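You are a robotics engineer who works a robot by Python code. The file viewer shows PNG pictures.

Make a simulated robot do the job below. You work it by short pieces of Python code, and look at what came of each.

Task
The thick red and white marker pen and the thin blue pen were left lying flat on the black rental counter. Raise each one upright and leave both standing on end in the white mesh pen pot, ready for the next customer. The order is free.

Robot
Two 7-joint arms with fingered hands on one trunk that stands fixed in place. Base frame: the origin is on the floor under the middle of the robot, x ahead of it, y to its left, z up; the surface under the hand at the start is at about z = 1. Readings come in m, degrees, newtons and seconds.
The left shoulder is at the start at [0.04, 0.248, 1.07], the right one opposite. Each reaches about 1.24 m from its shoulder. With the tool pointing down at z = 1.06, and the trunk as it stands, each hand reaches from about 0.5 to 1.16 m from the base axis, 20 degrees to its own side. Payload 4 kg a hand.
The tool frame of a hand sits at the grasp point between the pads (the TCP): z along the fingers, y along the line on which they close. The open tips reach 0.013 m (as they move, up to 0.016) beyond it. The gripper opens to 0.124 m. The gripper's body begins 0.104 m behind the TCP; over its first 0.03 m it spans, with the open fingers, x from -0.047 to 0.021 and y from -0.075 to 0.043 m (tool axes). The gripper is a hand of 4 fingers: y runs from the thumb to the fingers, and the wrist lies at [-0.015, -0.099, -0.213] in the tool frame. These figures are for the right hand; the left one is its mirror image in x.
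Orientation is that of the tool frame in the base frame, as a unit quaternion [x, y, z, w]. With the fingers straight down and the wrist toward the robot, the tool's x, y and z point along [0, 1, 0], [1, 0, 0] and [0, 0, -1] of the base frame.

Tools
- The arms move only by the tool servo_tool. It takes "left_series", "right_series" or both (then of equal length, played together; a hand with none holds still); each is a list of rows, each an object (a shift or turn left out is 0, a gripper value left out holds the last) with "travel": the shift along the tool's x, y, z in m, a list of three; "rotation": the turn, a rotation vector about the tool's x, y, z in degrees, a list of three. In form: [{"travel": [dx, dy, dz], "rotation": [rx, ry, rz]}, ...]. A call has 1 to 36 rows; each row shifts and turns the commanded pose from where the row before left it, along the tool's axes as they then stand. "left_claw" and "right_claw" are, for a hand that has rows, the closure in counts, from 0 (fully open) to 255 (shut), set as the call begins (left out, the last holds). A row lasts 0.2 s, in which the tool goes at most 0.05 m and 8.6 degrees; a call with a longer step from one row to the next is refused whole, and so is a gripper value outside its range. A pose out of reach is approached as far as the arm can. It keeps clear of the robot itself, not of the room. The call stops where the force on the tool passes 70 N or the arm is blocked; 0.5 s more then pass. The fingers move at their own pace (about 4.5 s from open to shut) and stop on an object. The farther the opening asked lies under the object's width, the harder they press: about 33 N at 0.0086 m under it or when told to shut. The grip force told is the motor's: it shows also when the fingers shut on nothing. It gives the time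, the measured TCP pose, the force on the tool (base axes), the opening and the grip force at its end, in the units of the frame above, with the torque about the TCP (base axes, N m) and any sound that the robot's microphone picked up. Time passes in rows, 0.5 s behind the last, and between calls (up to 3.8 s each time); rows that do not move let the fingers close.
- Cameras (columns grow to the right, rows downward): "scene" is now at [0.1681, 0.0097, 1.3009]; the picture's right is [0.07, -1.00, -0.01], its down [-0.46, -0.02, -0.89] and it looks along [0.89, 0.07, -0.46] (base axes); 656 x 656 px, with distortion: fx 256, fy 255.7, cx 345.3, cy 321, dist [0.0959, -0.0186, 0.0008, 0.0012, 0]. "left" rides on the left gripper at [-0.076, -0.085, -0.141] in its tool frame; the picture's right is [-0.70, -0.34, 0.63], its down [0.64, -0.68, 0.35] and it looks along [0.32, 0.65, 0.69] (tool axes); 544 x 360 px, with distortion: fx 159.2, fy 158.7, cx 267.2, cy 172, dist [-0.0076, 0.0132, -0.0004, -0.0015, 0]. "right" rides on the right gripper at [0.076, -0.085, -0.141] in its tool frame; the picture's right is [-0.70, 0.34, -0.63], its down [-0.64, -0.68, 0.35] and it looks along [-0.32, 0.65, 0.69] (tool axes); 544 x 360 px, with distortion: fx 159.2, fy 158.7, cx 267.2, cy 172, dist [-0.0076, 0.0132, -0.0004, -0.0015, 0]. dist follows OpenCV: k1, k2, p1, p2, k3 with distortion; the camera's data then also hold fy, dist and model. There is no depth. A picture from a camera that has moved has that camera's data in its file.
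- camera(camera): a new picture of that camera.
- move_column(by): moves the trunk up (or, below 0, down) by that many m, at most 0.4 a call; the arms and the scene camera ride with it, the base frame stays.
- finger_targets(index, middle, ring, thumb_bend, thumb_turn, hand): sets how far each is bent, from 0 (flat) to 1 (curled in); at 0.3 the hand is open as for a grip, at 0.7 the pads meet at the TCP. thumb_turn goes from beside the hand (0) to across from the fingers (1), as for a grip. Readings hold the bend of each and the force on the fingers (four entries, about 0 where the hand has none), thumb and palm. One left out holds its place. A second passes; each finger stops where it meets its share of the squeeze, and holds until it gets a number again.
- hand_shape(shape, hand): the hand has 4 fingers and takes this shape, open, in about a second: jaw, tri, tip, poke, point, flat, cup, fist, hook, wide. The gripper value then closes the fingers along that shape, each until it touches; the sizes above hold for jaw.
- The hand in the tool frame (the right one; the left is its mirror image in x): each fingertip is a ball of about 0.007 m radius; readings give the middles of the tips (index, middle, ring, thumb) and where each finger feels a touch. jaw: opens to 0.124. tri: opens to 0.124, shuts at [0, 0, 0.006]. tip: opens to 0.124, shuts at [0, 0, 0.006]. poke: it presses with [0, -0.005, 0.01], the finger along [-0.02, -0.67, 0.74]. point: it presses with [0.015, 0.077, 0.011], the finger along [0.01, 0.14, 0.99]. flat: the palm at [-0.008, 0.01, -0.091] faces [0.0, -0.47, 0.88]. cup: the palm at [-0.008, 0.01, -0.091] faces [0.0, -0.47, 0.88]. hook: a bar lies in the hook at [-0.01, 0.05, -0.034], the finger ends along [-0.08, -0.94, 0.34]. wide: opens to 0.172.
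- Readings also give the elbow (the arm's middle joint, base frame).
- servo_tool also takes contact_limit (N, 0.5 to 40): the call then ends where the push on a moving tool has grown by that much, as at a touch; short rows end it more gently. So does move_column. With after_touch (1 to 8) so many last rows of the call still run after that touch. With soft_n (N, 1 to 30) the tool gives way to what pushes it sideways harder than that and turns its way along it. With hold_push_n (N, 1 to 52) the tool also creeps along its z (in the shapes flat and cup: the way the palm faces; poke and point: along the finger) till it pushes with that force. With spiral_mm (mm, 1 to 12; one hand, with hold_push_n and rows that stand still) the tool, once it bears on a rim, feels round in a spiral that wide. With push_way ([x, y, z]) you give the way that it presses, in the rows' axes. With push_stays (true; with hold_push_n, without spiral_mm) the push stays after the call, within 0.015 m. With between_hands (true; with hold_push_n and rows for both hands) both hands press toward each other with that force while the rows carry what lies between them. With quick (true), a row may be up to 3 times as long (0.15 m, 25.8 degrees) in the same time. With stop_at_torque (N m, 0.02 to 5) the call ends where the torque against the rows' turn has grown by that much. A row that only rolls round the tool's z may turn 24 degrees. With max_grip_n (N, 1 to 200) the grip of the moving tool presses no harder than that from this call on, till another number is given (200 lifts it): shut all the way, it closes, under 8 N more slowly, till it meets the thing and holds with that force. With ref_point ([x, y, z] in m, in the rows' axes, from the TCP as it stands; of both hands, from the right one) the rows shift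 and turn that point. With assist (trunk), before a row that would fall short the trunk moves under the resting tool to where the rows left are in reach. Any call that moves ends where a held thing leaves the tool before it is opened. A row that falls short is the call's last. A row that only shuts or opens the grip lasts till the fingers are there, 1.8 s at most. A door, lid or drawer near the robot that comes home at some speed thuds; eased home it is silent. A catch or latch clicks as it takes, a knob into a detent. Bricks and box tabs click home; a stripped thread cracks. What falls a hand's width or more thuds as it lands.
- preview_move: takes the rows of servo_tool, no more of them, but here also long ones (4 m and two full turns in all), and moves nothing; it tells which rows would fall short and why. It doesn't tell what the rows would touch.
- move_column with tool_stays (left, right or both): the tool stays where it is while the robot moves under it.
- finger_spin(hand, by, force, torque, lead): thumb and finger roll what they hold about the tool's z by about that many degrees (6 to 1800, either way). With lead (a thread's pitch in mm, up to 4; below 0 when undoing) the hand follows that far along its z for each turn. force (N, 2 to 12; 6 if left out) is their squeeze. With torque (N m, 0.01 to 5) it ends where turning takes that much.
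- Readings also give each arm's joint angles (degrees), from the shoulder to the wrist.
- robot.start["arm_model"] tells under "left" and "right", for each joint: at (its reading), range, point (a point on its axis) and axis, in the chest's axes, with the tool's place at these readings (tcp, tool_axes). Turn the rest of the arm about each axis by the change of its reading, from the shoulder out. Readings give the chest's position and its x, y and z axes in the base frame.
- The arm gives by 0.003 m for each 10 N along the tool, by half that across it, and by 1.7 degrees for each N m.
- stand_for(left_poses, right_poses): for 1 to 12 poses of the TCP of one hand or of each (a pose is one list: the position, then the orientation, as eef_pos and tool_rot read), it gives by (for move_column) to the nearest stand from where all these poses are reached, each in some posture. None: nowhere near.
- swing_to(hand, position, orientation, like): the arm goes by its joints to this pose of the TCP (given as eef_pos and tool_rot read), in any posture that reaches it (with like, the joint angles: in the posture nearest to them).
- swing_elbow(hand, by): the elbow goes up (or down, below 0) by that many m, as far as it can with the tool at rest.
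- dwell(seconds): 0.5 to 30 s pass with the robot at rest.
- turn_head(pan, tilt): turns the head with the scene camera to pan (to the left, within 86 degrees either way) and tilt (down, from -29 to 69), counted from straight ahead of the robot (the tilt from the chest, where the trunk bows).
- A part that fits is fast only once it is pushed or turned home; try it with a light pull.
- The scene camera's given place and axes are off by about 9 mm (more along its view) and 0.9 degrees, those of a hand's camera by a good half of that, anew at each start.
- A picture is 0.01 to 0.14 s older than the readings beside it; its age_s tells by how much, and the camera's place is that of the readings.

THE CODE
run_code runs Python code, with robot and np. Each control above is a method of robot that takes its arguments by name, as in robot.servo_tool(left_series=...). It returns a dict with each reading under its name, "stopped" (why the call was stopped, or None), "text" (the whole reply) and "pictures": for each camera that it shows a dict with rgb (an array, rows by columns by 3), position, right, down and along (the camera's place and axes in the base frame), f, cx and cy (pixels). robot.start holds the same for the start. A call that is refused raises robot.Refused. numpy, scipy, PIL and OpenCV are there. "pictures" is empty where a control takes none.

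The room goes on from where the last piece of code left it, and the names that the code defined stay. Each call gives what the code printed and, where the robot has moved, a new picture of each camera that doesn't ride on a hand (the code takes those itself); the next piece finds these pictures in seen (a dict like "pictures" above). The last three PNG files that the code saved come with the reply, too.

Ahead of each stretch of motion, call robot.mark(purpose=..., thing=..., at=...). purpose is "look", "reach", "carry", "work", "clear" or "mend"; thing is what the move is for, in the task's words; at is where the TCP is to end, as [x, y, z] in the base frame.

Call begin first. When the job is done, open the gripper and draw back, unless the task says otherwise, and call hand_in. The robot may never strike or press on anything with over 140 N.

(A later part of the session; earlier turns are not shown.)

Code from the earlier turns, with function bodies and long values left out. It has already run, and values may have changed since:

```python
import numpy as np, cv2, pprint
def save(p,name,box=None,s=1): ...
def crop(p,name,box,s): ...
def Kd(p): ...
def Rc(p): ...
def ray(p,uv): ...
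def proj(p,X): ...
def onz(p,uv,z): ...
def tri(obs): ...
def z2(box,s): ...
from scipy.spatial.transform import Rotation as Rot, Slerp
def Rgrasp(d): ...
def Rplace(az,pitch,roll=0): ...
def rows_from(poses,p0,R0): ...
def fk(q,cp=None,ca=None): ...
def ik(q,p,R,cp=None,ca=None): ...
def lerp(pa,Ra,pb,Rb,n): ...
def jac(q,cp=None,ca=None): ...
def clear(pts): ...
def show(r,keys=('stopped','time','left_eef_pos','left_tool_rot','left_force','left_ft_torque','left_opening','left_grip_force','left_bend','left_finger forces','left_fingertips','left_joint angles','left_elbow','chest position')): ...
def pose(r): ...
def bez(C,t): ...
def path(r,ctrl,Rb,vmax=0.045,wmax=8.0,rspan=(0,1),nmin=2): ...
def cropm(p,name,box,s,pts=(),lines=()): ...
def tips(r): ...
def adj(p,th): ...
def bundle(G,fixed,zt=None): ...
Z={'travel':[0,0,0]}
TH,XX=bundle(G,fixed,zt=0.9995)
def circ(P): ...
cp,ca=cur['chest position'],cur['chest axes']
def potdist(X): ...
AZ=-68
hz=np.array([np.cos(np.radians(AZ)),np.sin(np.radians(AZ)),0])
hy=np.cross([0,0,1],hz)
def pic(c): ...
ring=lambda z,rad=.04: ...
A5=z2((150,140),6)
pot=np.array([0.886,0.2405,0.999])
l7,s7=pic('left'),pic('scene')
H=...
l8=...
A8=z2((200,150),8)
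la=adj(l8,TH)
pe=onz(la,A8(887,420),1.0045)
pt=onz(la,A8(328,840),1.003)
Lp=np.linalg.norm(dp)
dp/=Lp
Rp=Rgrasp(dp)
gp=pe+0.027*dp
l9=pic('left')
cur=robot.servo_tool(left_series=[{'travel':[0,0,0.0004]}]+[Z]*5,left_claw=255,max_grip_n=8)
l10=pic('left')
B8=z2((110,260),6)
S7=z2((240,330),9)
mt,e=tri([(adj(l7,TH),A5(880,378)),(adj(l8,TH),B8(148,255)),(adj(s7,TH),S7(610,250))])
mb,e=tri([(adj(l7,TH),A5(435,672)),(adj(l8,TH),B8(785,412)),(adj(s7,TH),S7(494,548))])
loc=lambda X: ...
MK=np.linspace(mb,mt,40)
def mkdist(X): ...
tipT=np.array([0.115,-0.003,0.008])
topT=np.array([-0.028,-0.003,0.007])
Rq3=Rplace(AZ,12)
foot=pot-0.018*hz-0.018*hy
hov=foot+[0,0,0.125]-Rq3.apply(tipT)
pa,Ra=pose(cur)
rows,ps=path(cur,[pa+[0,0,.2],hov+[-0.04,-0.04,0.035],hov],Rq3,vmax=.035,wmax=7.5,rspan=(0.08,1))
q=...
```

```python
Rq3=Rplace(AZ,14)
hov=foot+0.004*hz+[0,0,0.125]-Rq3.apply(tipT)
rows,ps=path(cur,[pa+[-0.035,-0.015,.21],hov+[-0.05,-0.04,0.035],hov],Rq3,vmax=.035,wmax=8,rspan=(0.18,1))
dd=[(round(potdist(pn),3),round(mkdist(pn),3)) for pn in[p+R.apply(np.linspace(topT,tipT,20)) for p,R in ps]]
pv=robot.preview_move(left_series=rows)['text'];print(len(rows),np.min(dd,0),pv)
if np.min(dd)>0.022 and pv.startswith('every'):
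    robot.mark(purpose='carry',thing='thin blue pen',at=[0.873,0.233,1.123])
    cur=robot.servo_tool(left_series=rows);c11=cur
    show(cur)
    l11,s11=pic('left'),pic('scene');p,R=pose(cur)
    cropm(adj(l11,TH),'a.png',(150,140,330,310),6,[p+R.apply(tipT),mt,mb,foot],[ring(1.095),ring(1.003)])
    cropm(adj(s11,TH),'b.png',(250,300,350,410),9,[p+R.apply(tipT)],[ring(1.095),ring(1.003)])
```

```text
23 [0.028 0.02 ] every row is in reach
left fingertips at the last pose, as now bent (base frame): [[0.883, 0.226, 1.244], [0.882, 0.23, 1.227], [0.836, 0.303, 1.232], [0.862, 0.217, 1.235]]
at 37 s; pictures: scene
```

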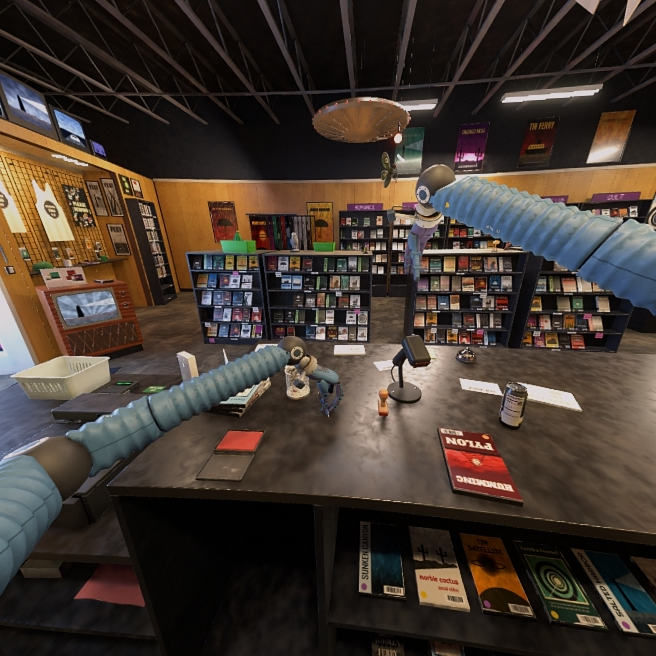

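```python
rows,ps=path(cur,[pa+[-0.04,-0.02,.23],hov+[-0.06,-0.04,0.035],hov],Rq3,vmax=.035,wmax=8,rspan=(0.18,1))
dd=[(round(potdist(pn),3),round(mkdist(pn),3)) for pn in[p+R.apply(np.linspace(topT,tipT,20)) for p,R in ps]]
pv=robot.preview_move(left_series=rows)['text'];print(len(rows),np.min(dd,0),pv)
if np.min(dd)>0.022 and pv.startswith('every'):
    robot.mark(purpose='carry',thing='thin blue pen',at=[0.873,0.233,1.123])
    cur=robot.servo_tool(left_series=rows);c11=cur
    show(cur)
    l11,s11=pic('left'),pic('scene');p,R=pose(cur)
    cropm(adj(l11,TH),'a.png',(150,140,330,310),6,[p+R.apply(tipT),mt,mb,foot],[ring(1.095),ring(1.003)])
    cropm(adj(s11,TH),'b.png',(250,300,350,410),9,[p+R.apply(tipT)],[ring(1.095),ring(1.003)])
```

```text
23 [0.029 0.025] every row is in reach
left fingertips at the last pose, as now bent (base frame): [[0.883, 0.226, 1.244], [0.882, 0.23, 1.227], [0.836, 0.303, 1.233], [0.862, 0.218, 1.235]]
stopped stopped in row 5 (left hand): the held thing left the tool; the commanded pose is now the measured one
time 38.1
left_eef_pos [0.7819, 0.1171, 1.0856]
left_tool_rot [0.977, 0.212, 0.002, 0.0]
left_force [0.4, -0.2, -0.6]
left_ft_torque [-0.01, 0.01, 0.01]
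left_opening 0.0
left_grip_force 8.1
left_bend [0.71, 0.71, 1.0, 0.71, 1.0]
left_finger forces [0.1, 0.0, 0.0, 0.1, 0.0, 0.0]
left_fingertips [[-0.0077, 0.0019, 0.0042], [0.009, 0.0021, 0.0045], [0.0246, -0.006, -0.0805], [-0.0006, -0.007, 0.0073]]
left_joint angles [72.3, 38.7, -63.6, 93.9, 86.2, -69.4, -15.9]
left_elbow [0.4211, 0.5472, 1.1852]
chest position [-0.0221, 0.0014, 1.2974]
at 38 s; pictures: scene, a.png, b.png
```

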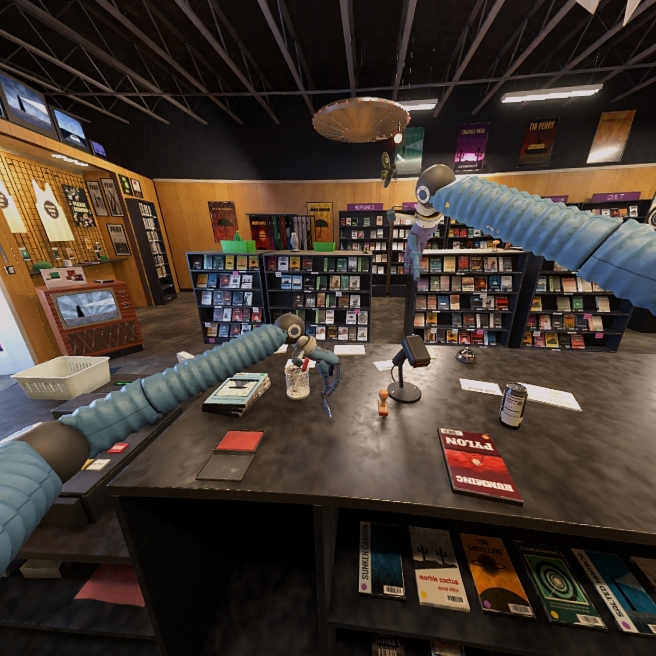

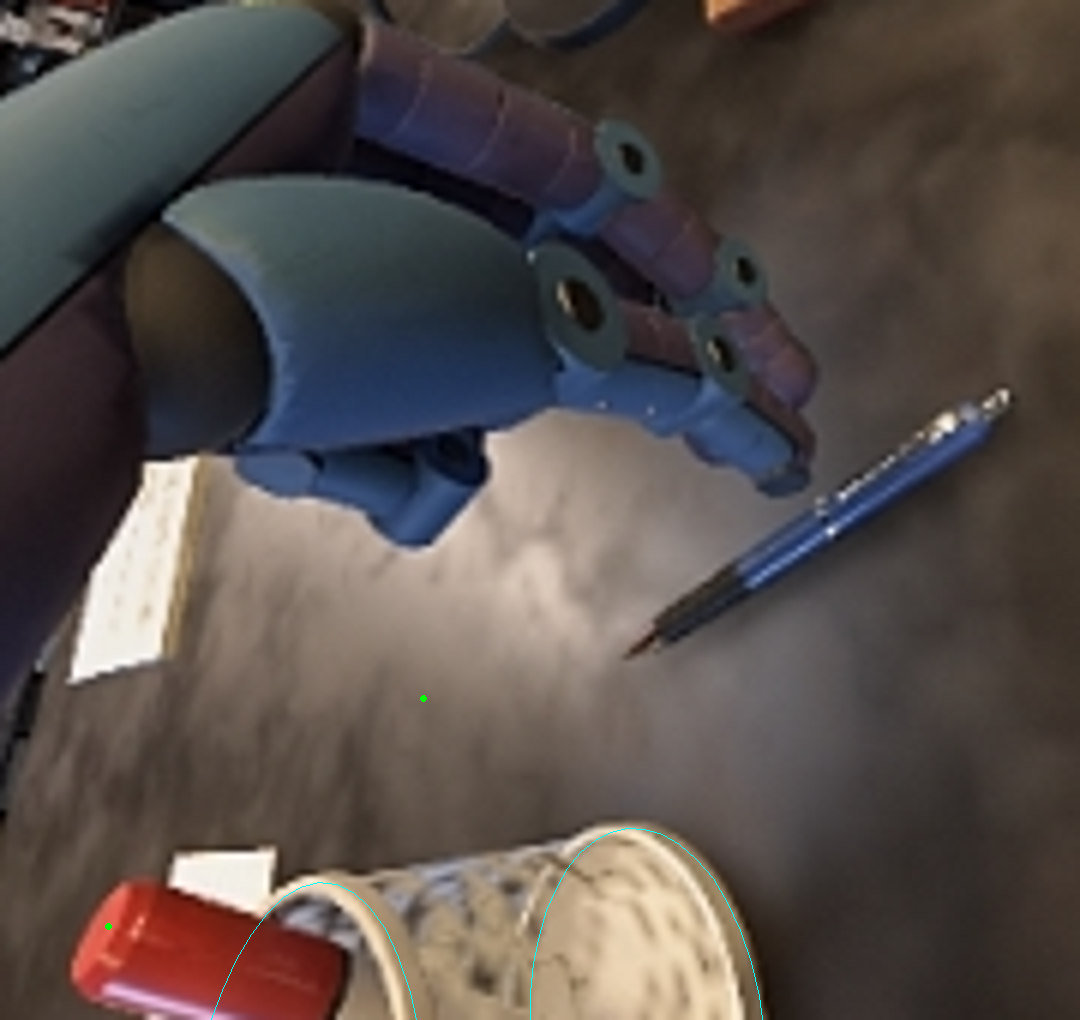

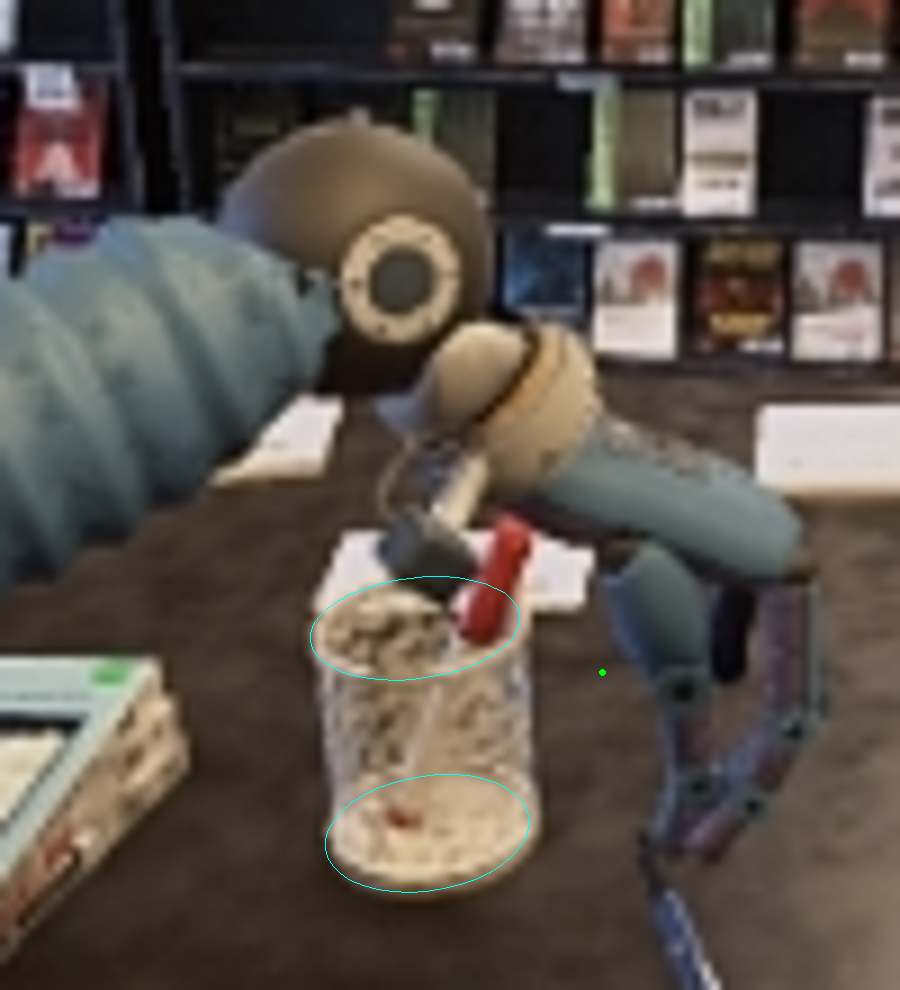

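```python
def avgpic(c,n=5):
    ps_=[pic(c) for _ in range(n)];p=dict(ps_[0]);p['rgb']=np.mean([np.array(x['rgb'],float) for x in ps_],0);return p
l12,s12,r12=avgpic('left'),avgpic('scene'),avgpic('right')
def br(p,g=.7):
    q=dict(p);q['rgb']=255*(np.array(p['rgb'],float)/255)**g;return q
crop(br(l12),'a.png',(245,195,325,260),14)
crop(br(s12),'b.png',(305,355,350,425),14)
crop(br(r12),'c.png',(0,160,70,240),12)
```

```text
at 38 s; pictures: a.png, b.png, c.png
```

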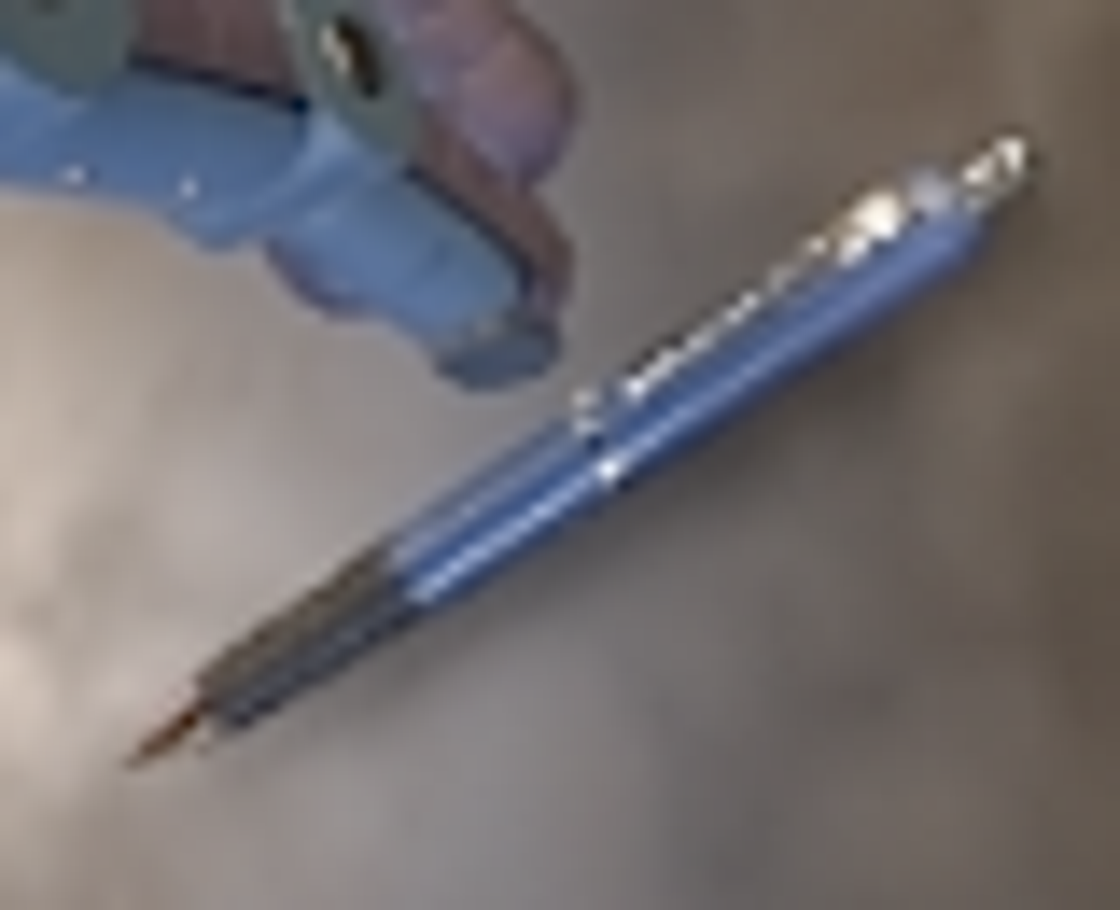

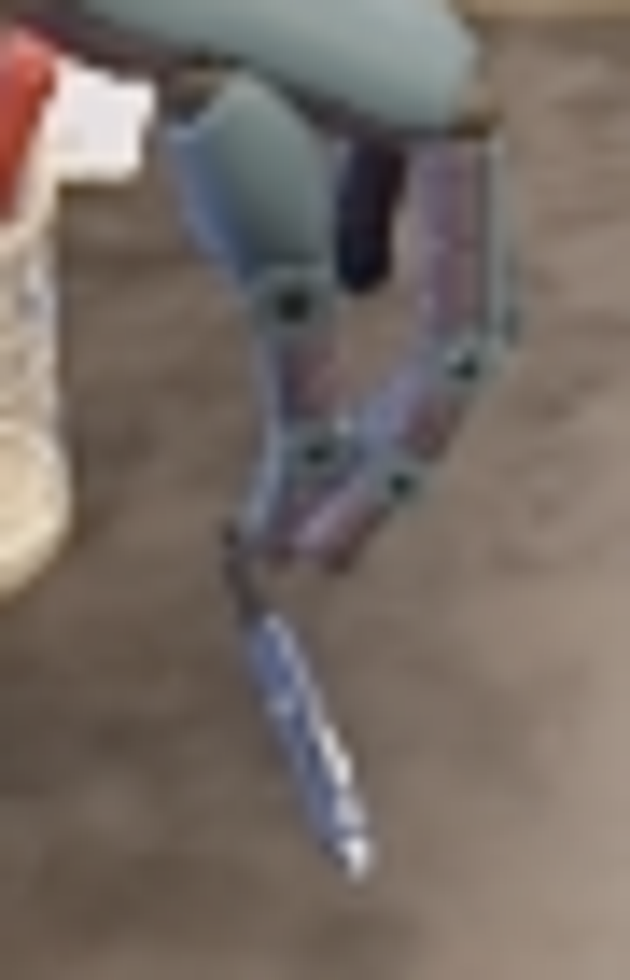

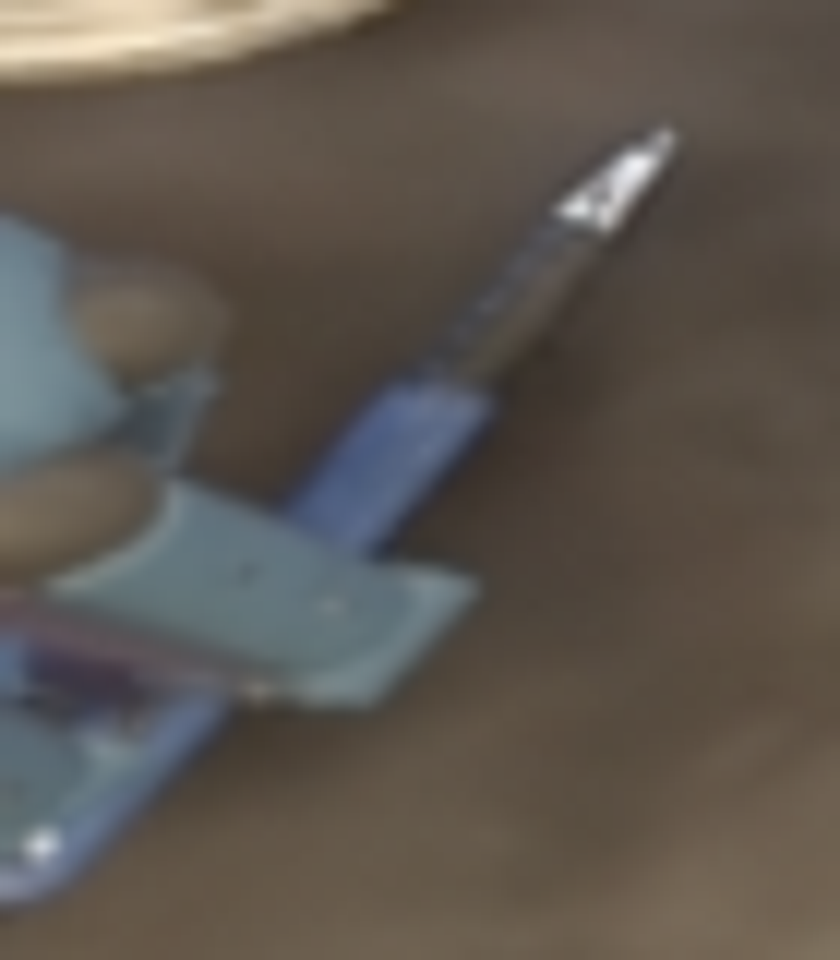

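```python
A12=z2((245,195),14);la=adj(l12,TH)
pe=onz(la,A12(1030,150),1.0045);pt=onz(la,A12(120,770),1.004);print(pe,pt)
dp=pt-pe;dp[2]=0;Lp=np.linalg.norm(dp);dp/=Lp;print(Lp)
Rp=Rgrasp(dp)*Rot.from_euler('x',8,degrees=True)
gp=pe+0.037*dp-Rp.apply([0,-0.0005,0.008]);gp[2]=1.0115
robot.mark(purpose='mend',thing='thin blue pen',at=gp.tolist())
rows,ps=path(cur,[gp+[0,0,.03],gp+[0,0,.015],gp],Rp,vmax=.008,rspan=(0,.7))
cur=robot.servo_tool(left_series=rows,left_claw=212,contact_limit=3.5)
def full(c): print(c['stopped']);print('\n'.join(x for x in c['text'].split('\n') if not x.startswith(('right','chest','head','trunk','left joints','left_shape'))))
full(cur)
l13=pic('left')
cropm(br(adj(l13,TH)),'a.png',(200,150,340,280),8,list(tips(cur)[[0,1,3]])+[pe,pt])
```

```text
[0.763  0.1036 1.0045] [0.8937 0.1591 1.004 ]
0.14191366964615207
stopped in row 15 (left hand): the force on the tool changed by as much as was asked; the commanded pose now lies on the row's line, as far along as the tool got
time: 42.4
left_eef_pos: [0.7981, 0.1155, 1.0151]
left_tool_rot: [0.977, 0.201, -0.014, -0.067]
left_force: [-0.3, 0.1, 2.8]
left_ft_torque: [-0.04, 0.01, 0.01]
left_opening: 0.0199
left_grip_force: 0.1
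left_bend: [0.64, 0.63, 0.95, 0.64, 1.0]
left_finger forces: [2.3, 0.0, 0.0, 0.1, 0.0, 0.0]
left_fingertips: [[-0.0083, 0.0174, 0.0046], [0.0088, 0.018, 0.0049], [0.0235, -0.0114, -0.0671], [0.0005, -0.0181, 0.007]]
left_touch: [[-0.0039, 0.0172, 0.0135], -, -, -]
left_joint angles: [71.3, 34.8, -67.5, 87.9, 82.9, -72.7, -18.9]
left_elbow: [0.438, 0.5159, 1.1672]
stopped in row 15 (left hand): the force on the tool changed by as much as was asked; the commanded pose now lies on the row's line, as far along as the tool got
at 42 s; pictures: scene, a.png
```

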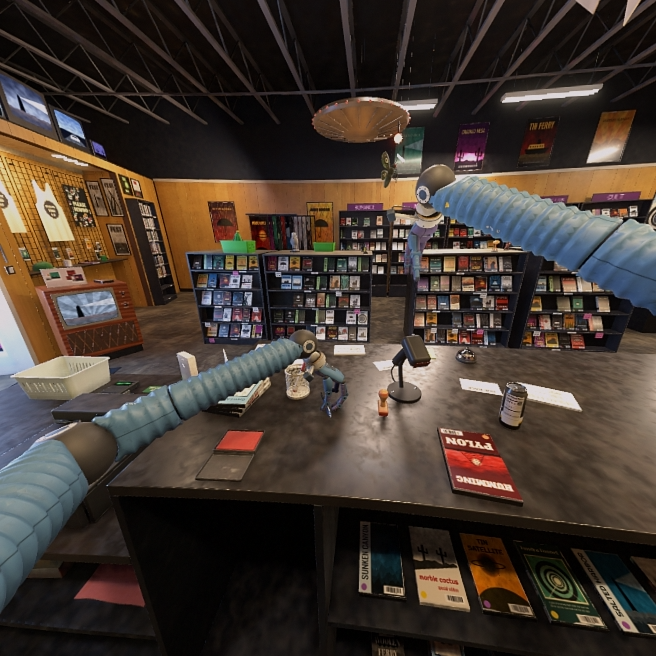

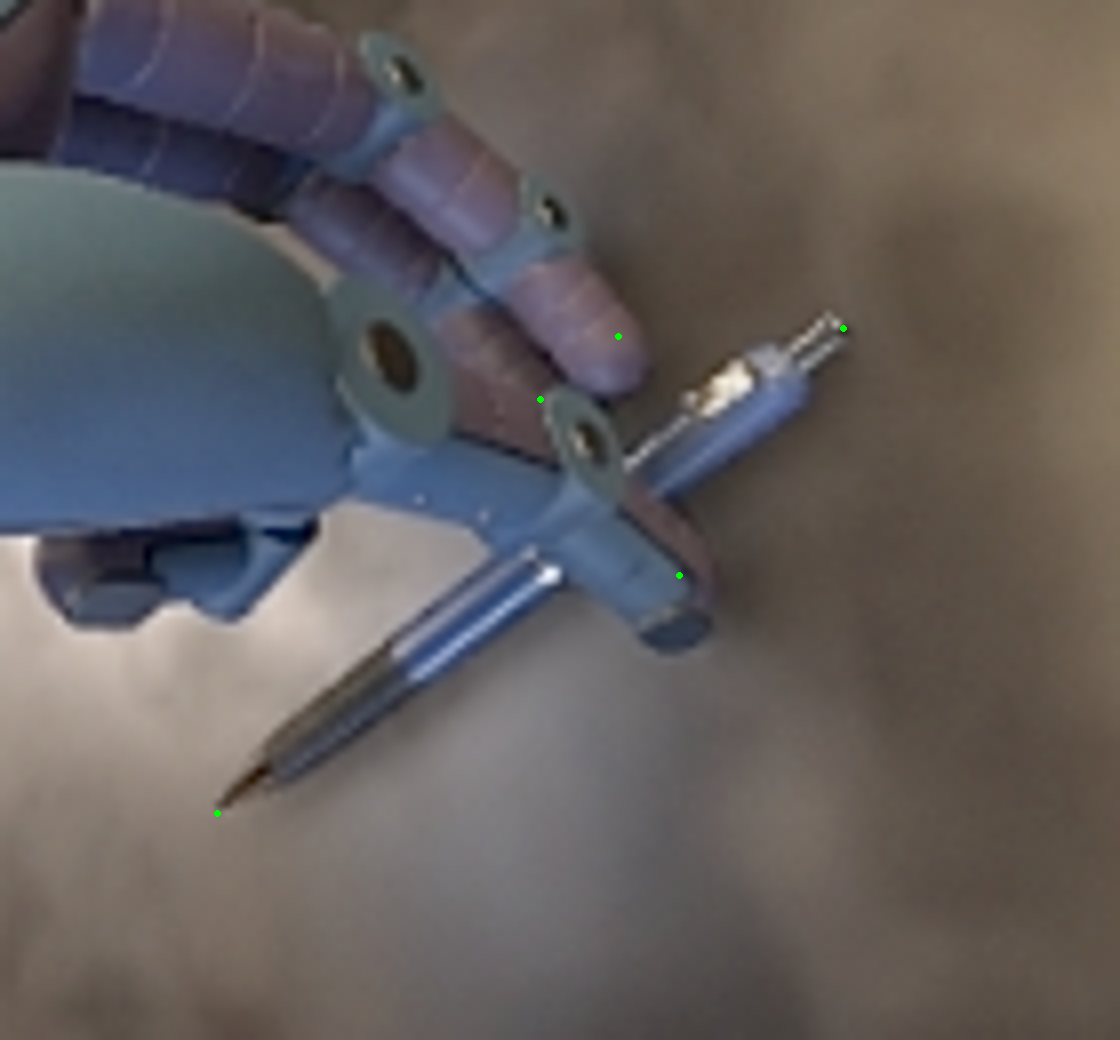

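```python
cur=robot.servo_tool(left_series=[{'travel':[0,0.0003,0.0012],'rotation':[-4,0,0]},{'travel':[0,0,0.0006]}]+[Z]*7,left_claw=255,max_grip_n=4)
full(cur)
l14=pic('left')
cropm(br(adj(l14,TH)),'a.png',(200,150,340,280),8,list(tips(cur)[[0,1,3]])+[pe,pt])
crop(br(avgpic('scene')),'b.png',(308,385,348,425),22)
```

```text
None
time: 44.3
left_eef_pos: [0.798, 0.1166, 1.0126]
left_tool_rot: [0.979, 0.201, -0.007, -0.032]
left_force: [0.3, -1.2, 3.9]
left_mean force: [-0.26, -0.34, 3.31]
left_ft_torque: [0.0, 0.0, 0.01]
left_opening: 0.0081
left_grip_force: 3.8
left_bend: [0.69, 0.69, 1.0, 0.67, 1.0]
left_finger forces: [2.5, 1.4, 0.0, 0.0, 3.9, 0.0]
left_fingertips: [[-0.0089, 0.009, 0.0037], [0.009, 0.0089, 0.0044], [0.0249, -0.008, -0.0759], [0.0, -0.0117, 0.0073]]
left_touch: [[-0.0072, 0.0067, 0.009], [0.0095, 0.004, 0.0059], -, [-0.0007, -0.0075, 0.0082]]
left_joint angles: [69.5, 36.0, -65.8, 88.9, 83.8, -69.4, -20.1]
left_elbow: [0.4276, 0.5278, 1.1578]
at 44 s; pictures: scene, a.png, b.png
```

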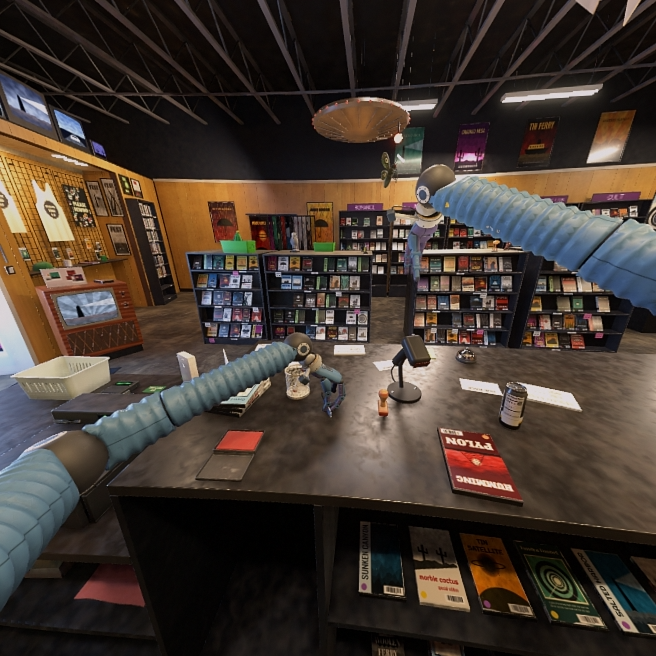

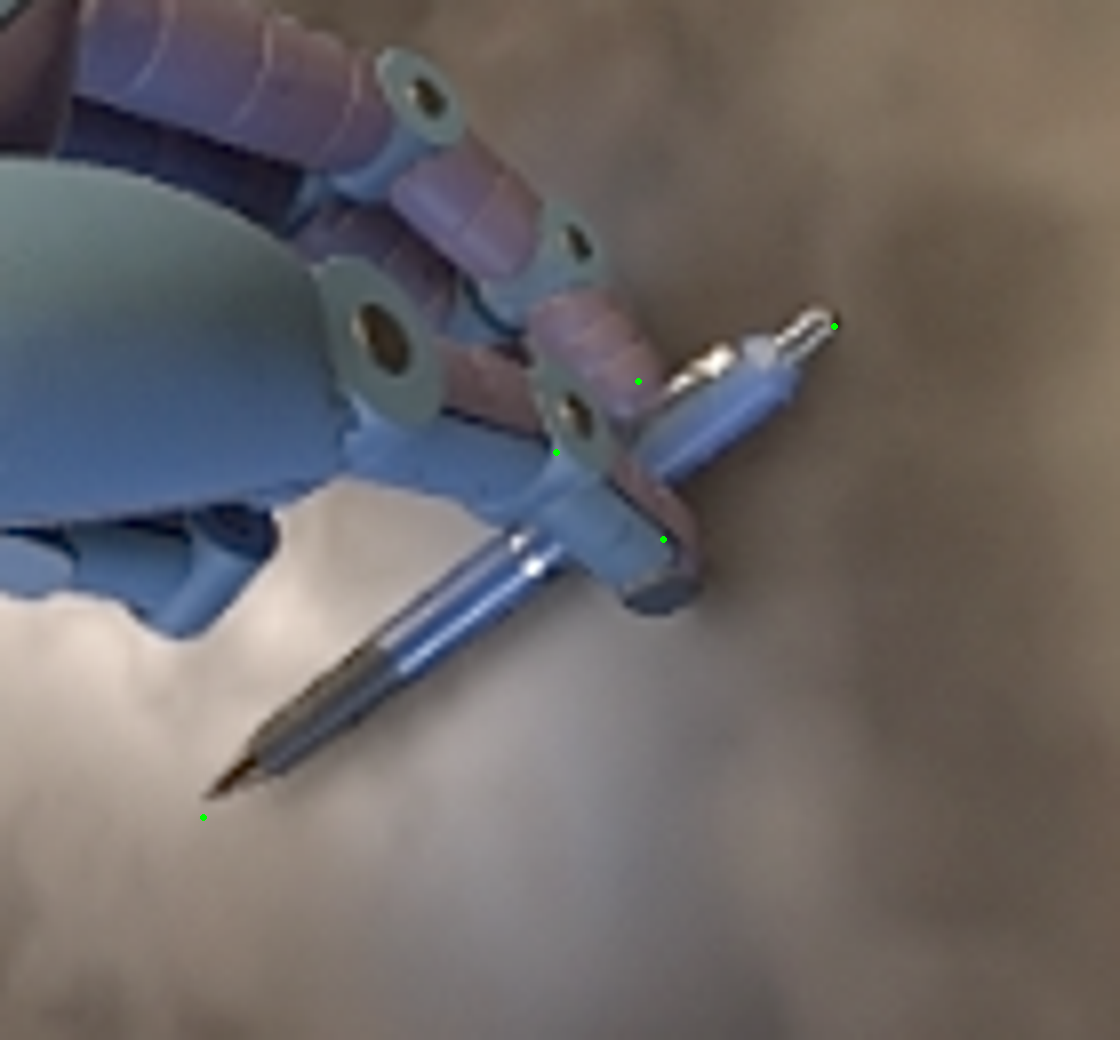

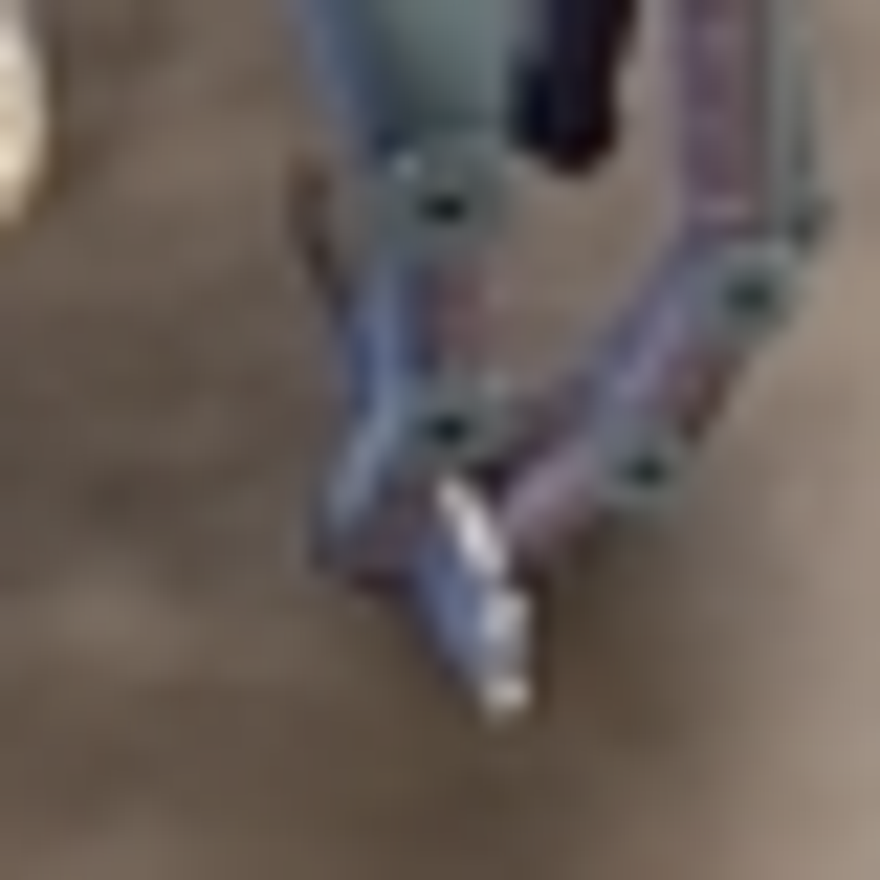

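```python
robot.mark(purpose='carry',thing='thin blue pen',at=[0.873,0.233,1.123])
p,R=pose(cur)
rows=[{'travel':R.inv().apply([0,0,d]).tolist()} for d in(.001,.0015,.002,.003,.004,.004)]
cur=robot.servo_tool(left_series=rows)
full(cur)
l15=pic('left')
cropm(br(adj(l15,TH)),'a.png',(200,150,340,280),8,list(tips(cur)[[0,1,3]])+[pe,pt])
crop(br(avgpic('scene')),'b.png',(308,380,348,420),22)
```

```text
None
time: 45.8
left_eef_pos: [0.797, 0.1169, 1.0283]
left_tool_rot: [0.979, 0.201, -0.007, -0.032]
left_force: [-0.1, 0.1, -0.9]
left_ft_torque: [0.0, -0.01, 0.01]
left_opening: 0.0074
left_grip_force: 4.7
left_bend: [0.69, 0.69, 1.0, 0.67, 1.0]
left_finger forces: [1.2, 1.4, 0.0, 0.0, 2.7, 0.1]
left_fingertips: [[-0.0089, 0.009, 0.0037], [0.0089, 0.01, 0.0042], [0.0249, -0.008, -0.0759], [0.0, -0.0117, 0.0073]]
left_touch: [[-0.0096, 0.0047, 0.0062], [0.0086, 0.0035, 0.0057], -, [0.0012, -0.0048, 0.0063]]
left_joint angles: [70.2, 36.1, -65.3, 89.3, 84.1, -70.3, -19.5]
left_elbow: [0.4279, 0.5247, 1.1599]
at 46 s; pictures: scene, a.png, b.png
```

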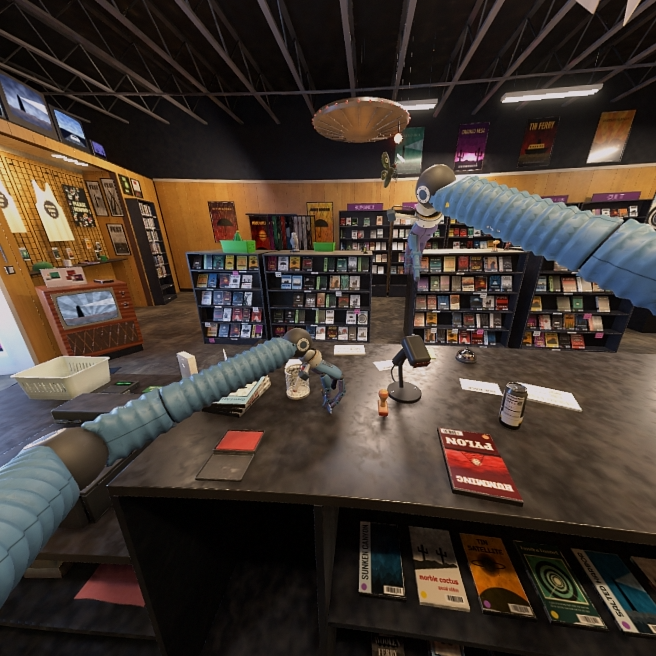

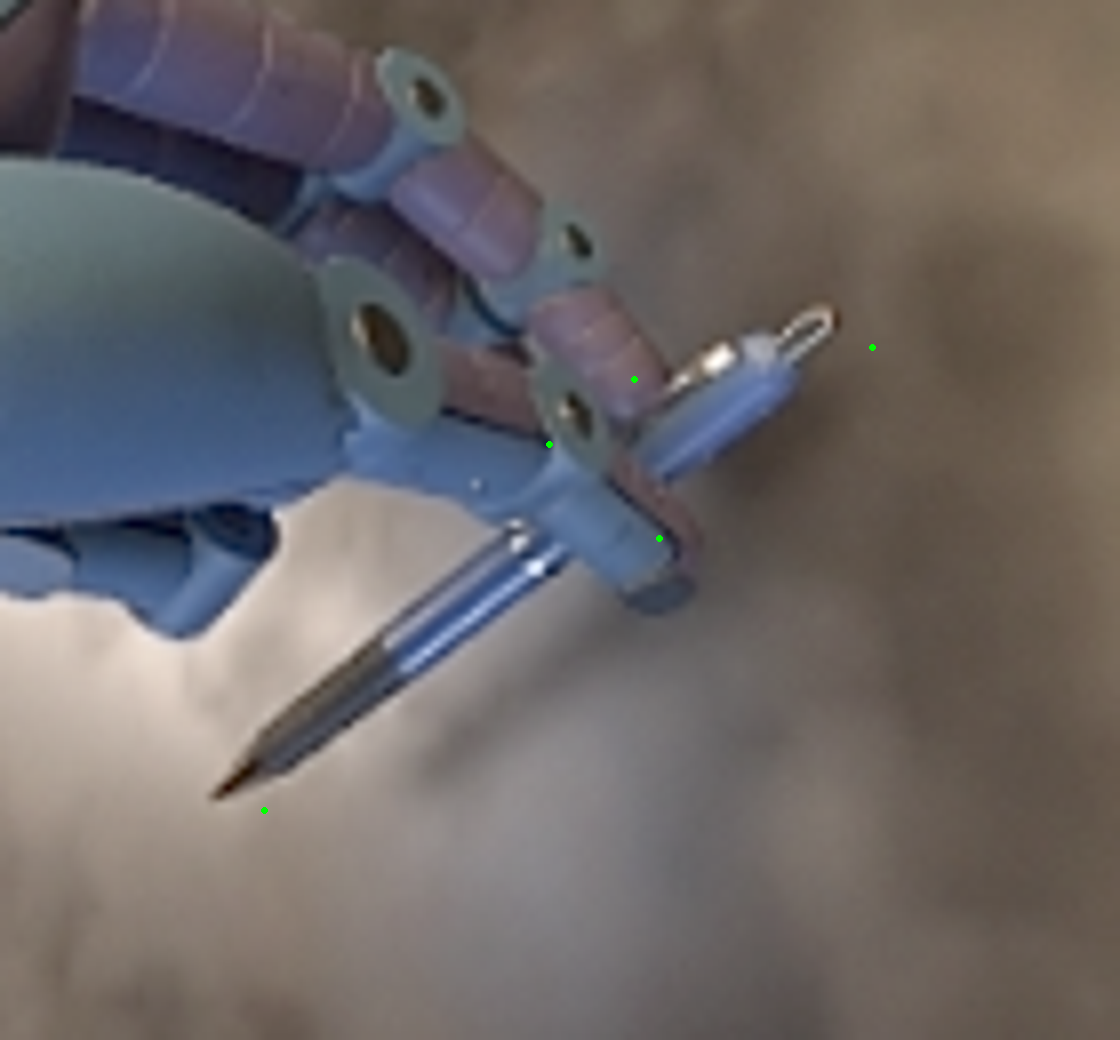

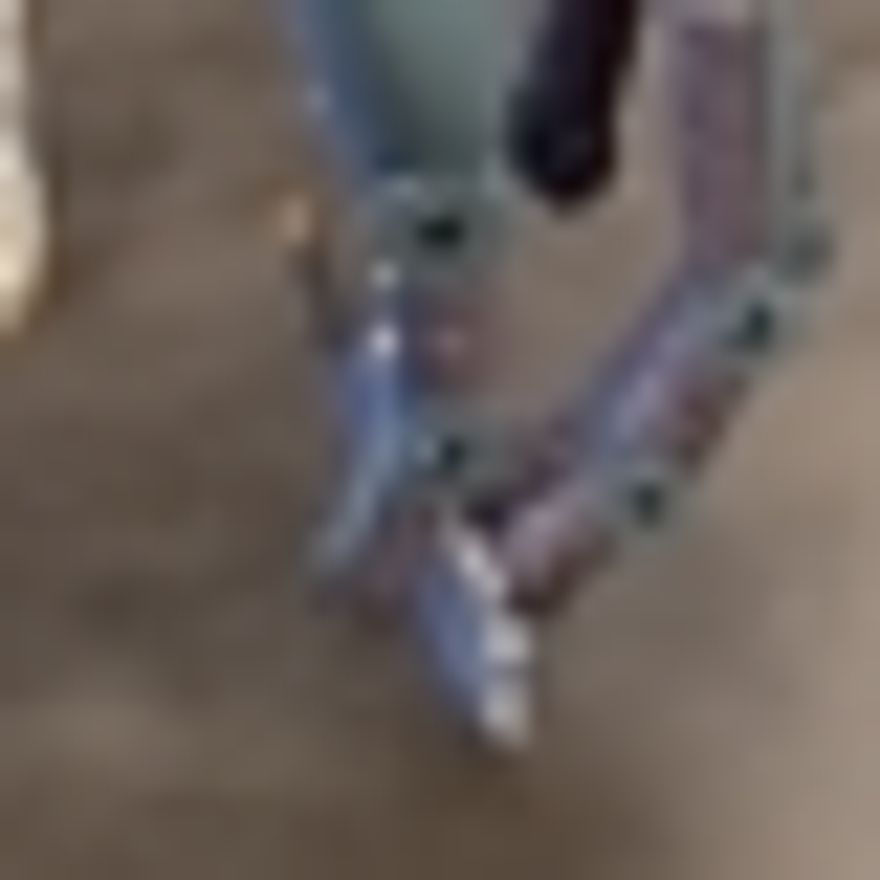

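```python
tipT=np.array([0.104,0.001,0.010]);topT=np.array([-0.038,-0.001,0.007])
pa,Ra=pose(cur)
hov=foot+0.004*hz+[0,0,0.125]-Rq3.apply(tipT)
rows,ps=path(cur,[pa+[-0.04,-0.02,.21],hov+[-0.06,-0.04,0.035],hov],Rq3,vmax=.03,wmax=8,rspan=(0.15,1))
dd=[(round(potdist(pn),3),round(mkdist(pn),3)) for pn in[p+R.apply(np.linspace(topT,tipT,20)) for p,R in ps]]
pv=robot.preview_move(left_series=rows)['text'];print(len(rows),np.min(dd,0),pv)
if np.min(dd)>0.02 and pv.startswith('every'):
    cur=robot.servo_tool(left_series=rows);c16=cur
    full(cur)
    l16,s16=pic('left'),avgpic('scene',3);p,R=pose(cur)
    cropm(adj(l16,TH),'a.png',(150,140,330,310),6,[p+R.apply(tipT),mt,mb,foot],[ring(1.095),ring(1.003)])
    cropm(adj(s16,TH),'b.png',(250,300,350,410),9,[p+R.apply(tipT)],[ring(1.095),ring(1.003)])
```

```text
23 [0.029 0.036] every row is in reach
left fingertips at the last pose, as now bent (base frame): [[0.881, 0.229, 1.234], [0.88, 0.233, 1.217], [0.833, 0.302, 1.222], [0.862, 0.22, 1.225]]
None
time: 51.6
left_eef_pos: [0.871, 0.231, 1.227]
left_tool_rot: [0.441, 0.654, -0.344, 0.509]
left_force: [0.1, 0.3, 0.6]
left_ft_torque: [0.01, 0.0, -0.02]
left_opening: 0.0061
left_grip_force: 4.1
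left_bend: [0.69, 0.68, 1.0, 0.67, 1.0]
left_finger forces: [1.9, 1.6, 0.0, 0.0, 3.0, 0.0]
left_fingertips: [[-0.0092, 0.0092, 0.0045], [0.0092, 0.0083, 0.0048], [0.0249, -0.008, -0.0759], [0.0, -0.0117, 0.0073]]
left_touch: [[-0.0098, 0.005, 0.0059], [0.0091, 0.0036, 0.0054], -, [0.0005, -0.004, 0.0069]]
left_joint angles: [53.0, 49.6, -41.0, 100.4, 57.7, -33.2, 91.9]
left_elbow: [0.3113, 0.6298, 1.1085]
at 52 s; pictures: scene, a.png, b.png
```

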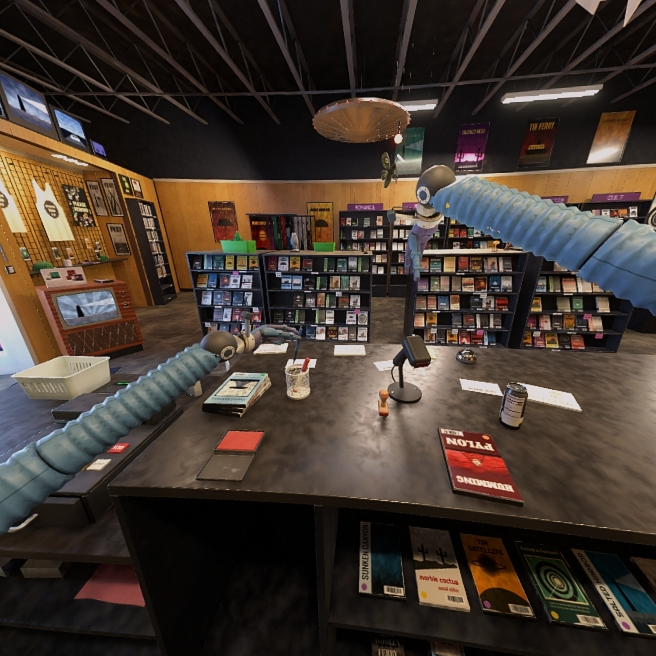

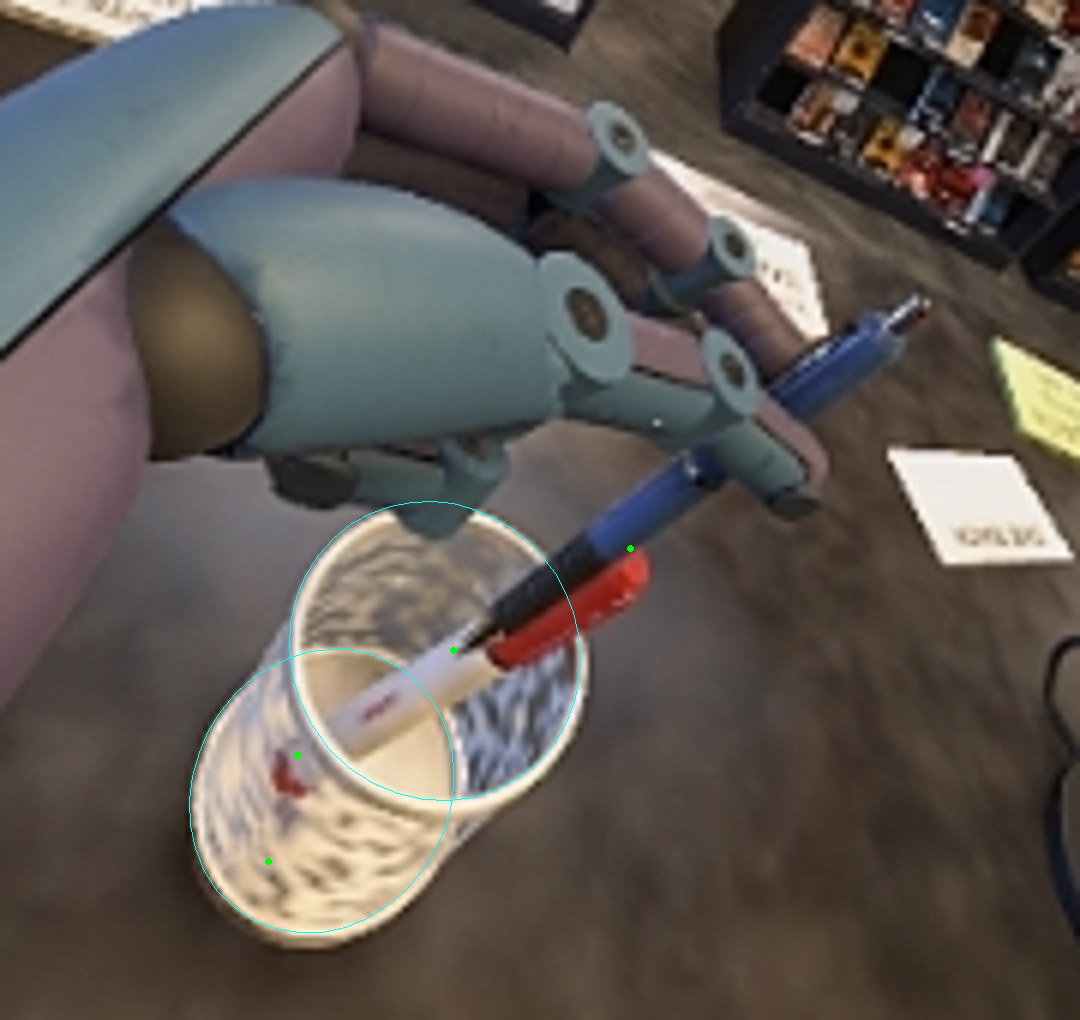

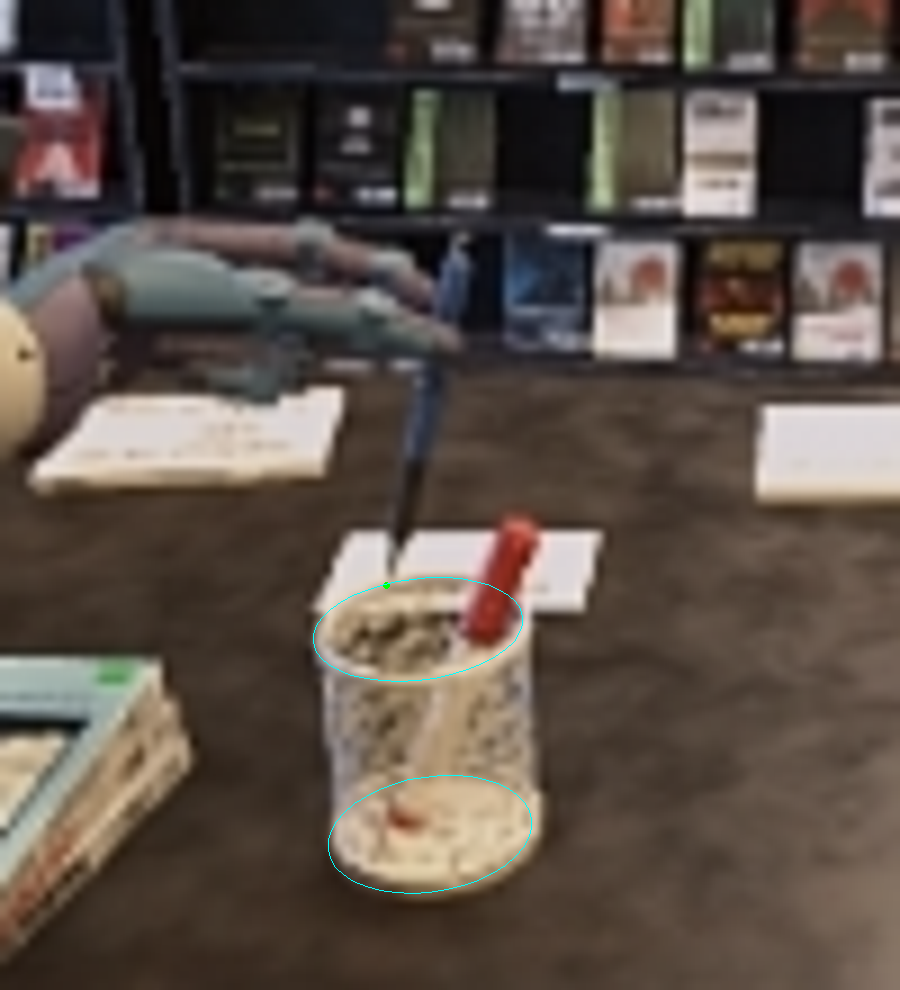

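```python
Rq4=Rplace(AZ,16)
fin=foot+0.001*hy+0.001*hz-Rq4.apply(tipT);fin[2]=1.1245
robot.mark(purpose='carry',thing='thin blue pen',at=fin.tolist())
rows,ps=path(cur,[fin],Rq4,vmax=.016)
cur=robot.servo_tool(left_series=rows);c17=cur
full(cur)
l17,s17=pic('left'),avgpic('scene',3);p,R=pose(cur)
cropm(adj(l17,TH),'a.png',(150,140,330,310),6,[p+R.apply(tipT)],[ring(1.095),ring(1.003)])
cropm(adj(s17,TH),'b.png',(240,330,360,420),9,[p+R.apply(tipT)],[])
```

```text
None
time: 53.7
left_eef_pos: [0.8688, 0.2311, 1.1244]
left_tool_rot: [0.448, 0.659, -0.337, 0.501]
left_force: [-0.3, -0.6, 0.3]
left_ft_torque: [0.0, 0.01, 0.0]
left_opening: 0.0061
left_grip_force: 4.4
left_bend: [0.69, 0.68, 1.0, 0.67, 1.0]
left_finger forces: [1.9, 1.6, 0.1, 0.1, 3.1, 0.1]
left_fingertips: [[-0.0092, 0.0092, 0.0045], [0.0092, 0.0083, 0.0048], [0.0249, -0.008, -0.0759], [0.0, -0.0117, 0.0073]]
left_touch: [[-0.0088, 0.0038, 0.0054], [0.0082, 0.0036, 0.0064], -, [0.0006, -0.005, 0.0066]]
left_joint angles: [46.5, 49.3, -42.6, 98.6, 54.6, -26.7, 89.6]
left_elbow: [0.2884, 0.6273, 1.0703]
at 54 s; pictures: scene, a.png, b.png
```

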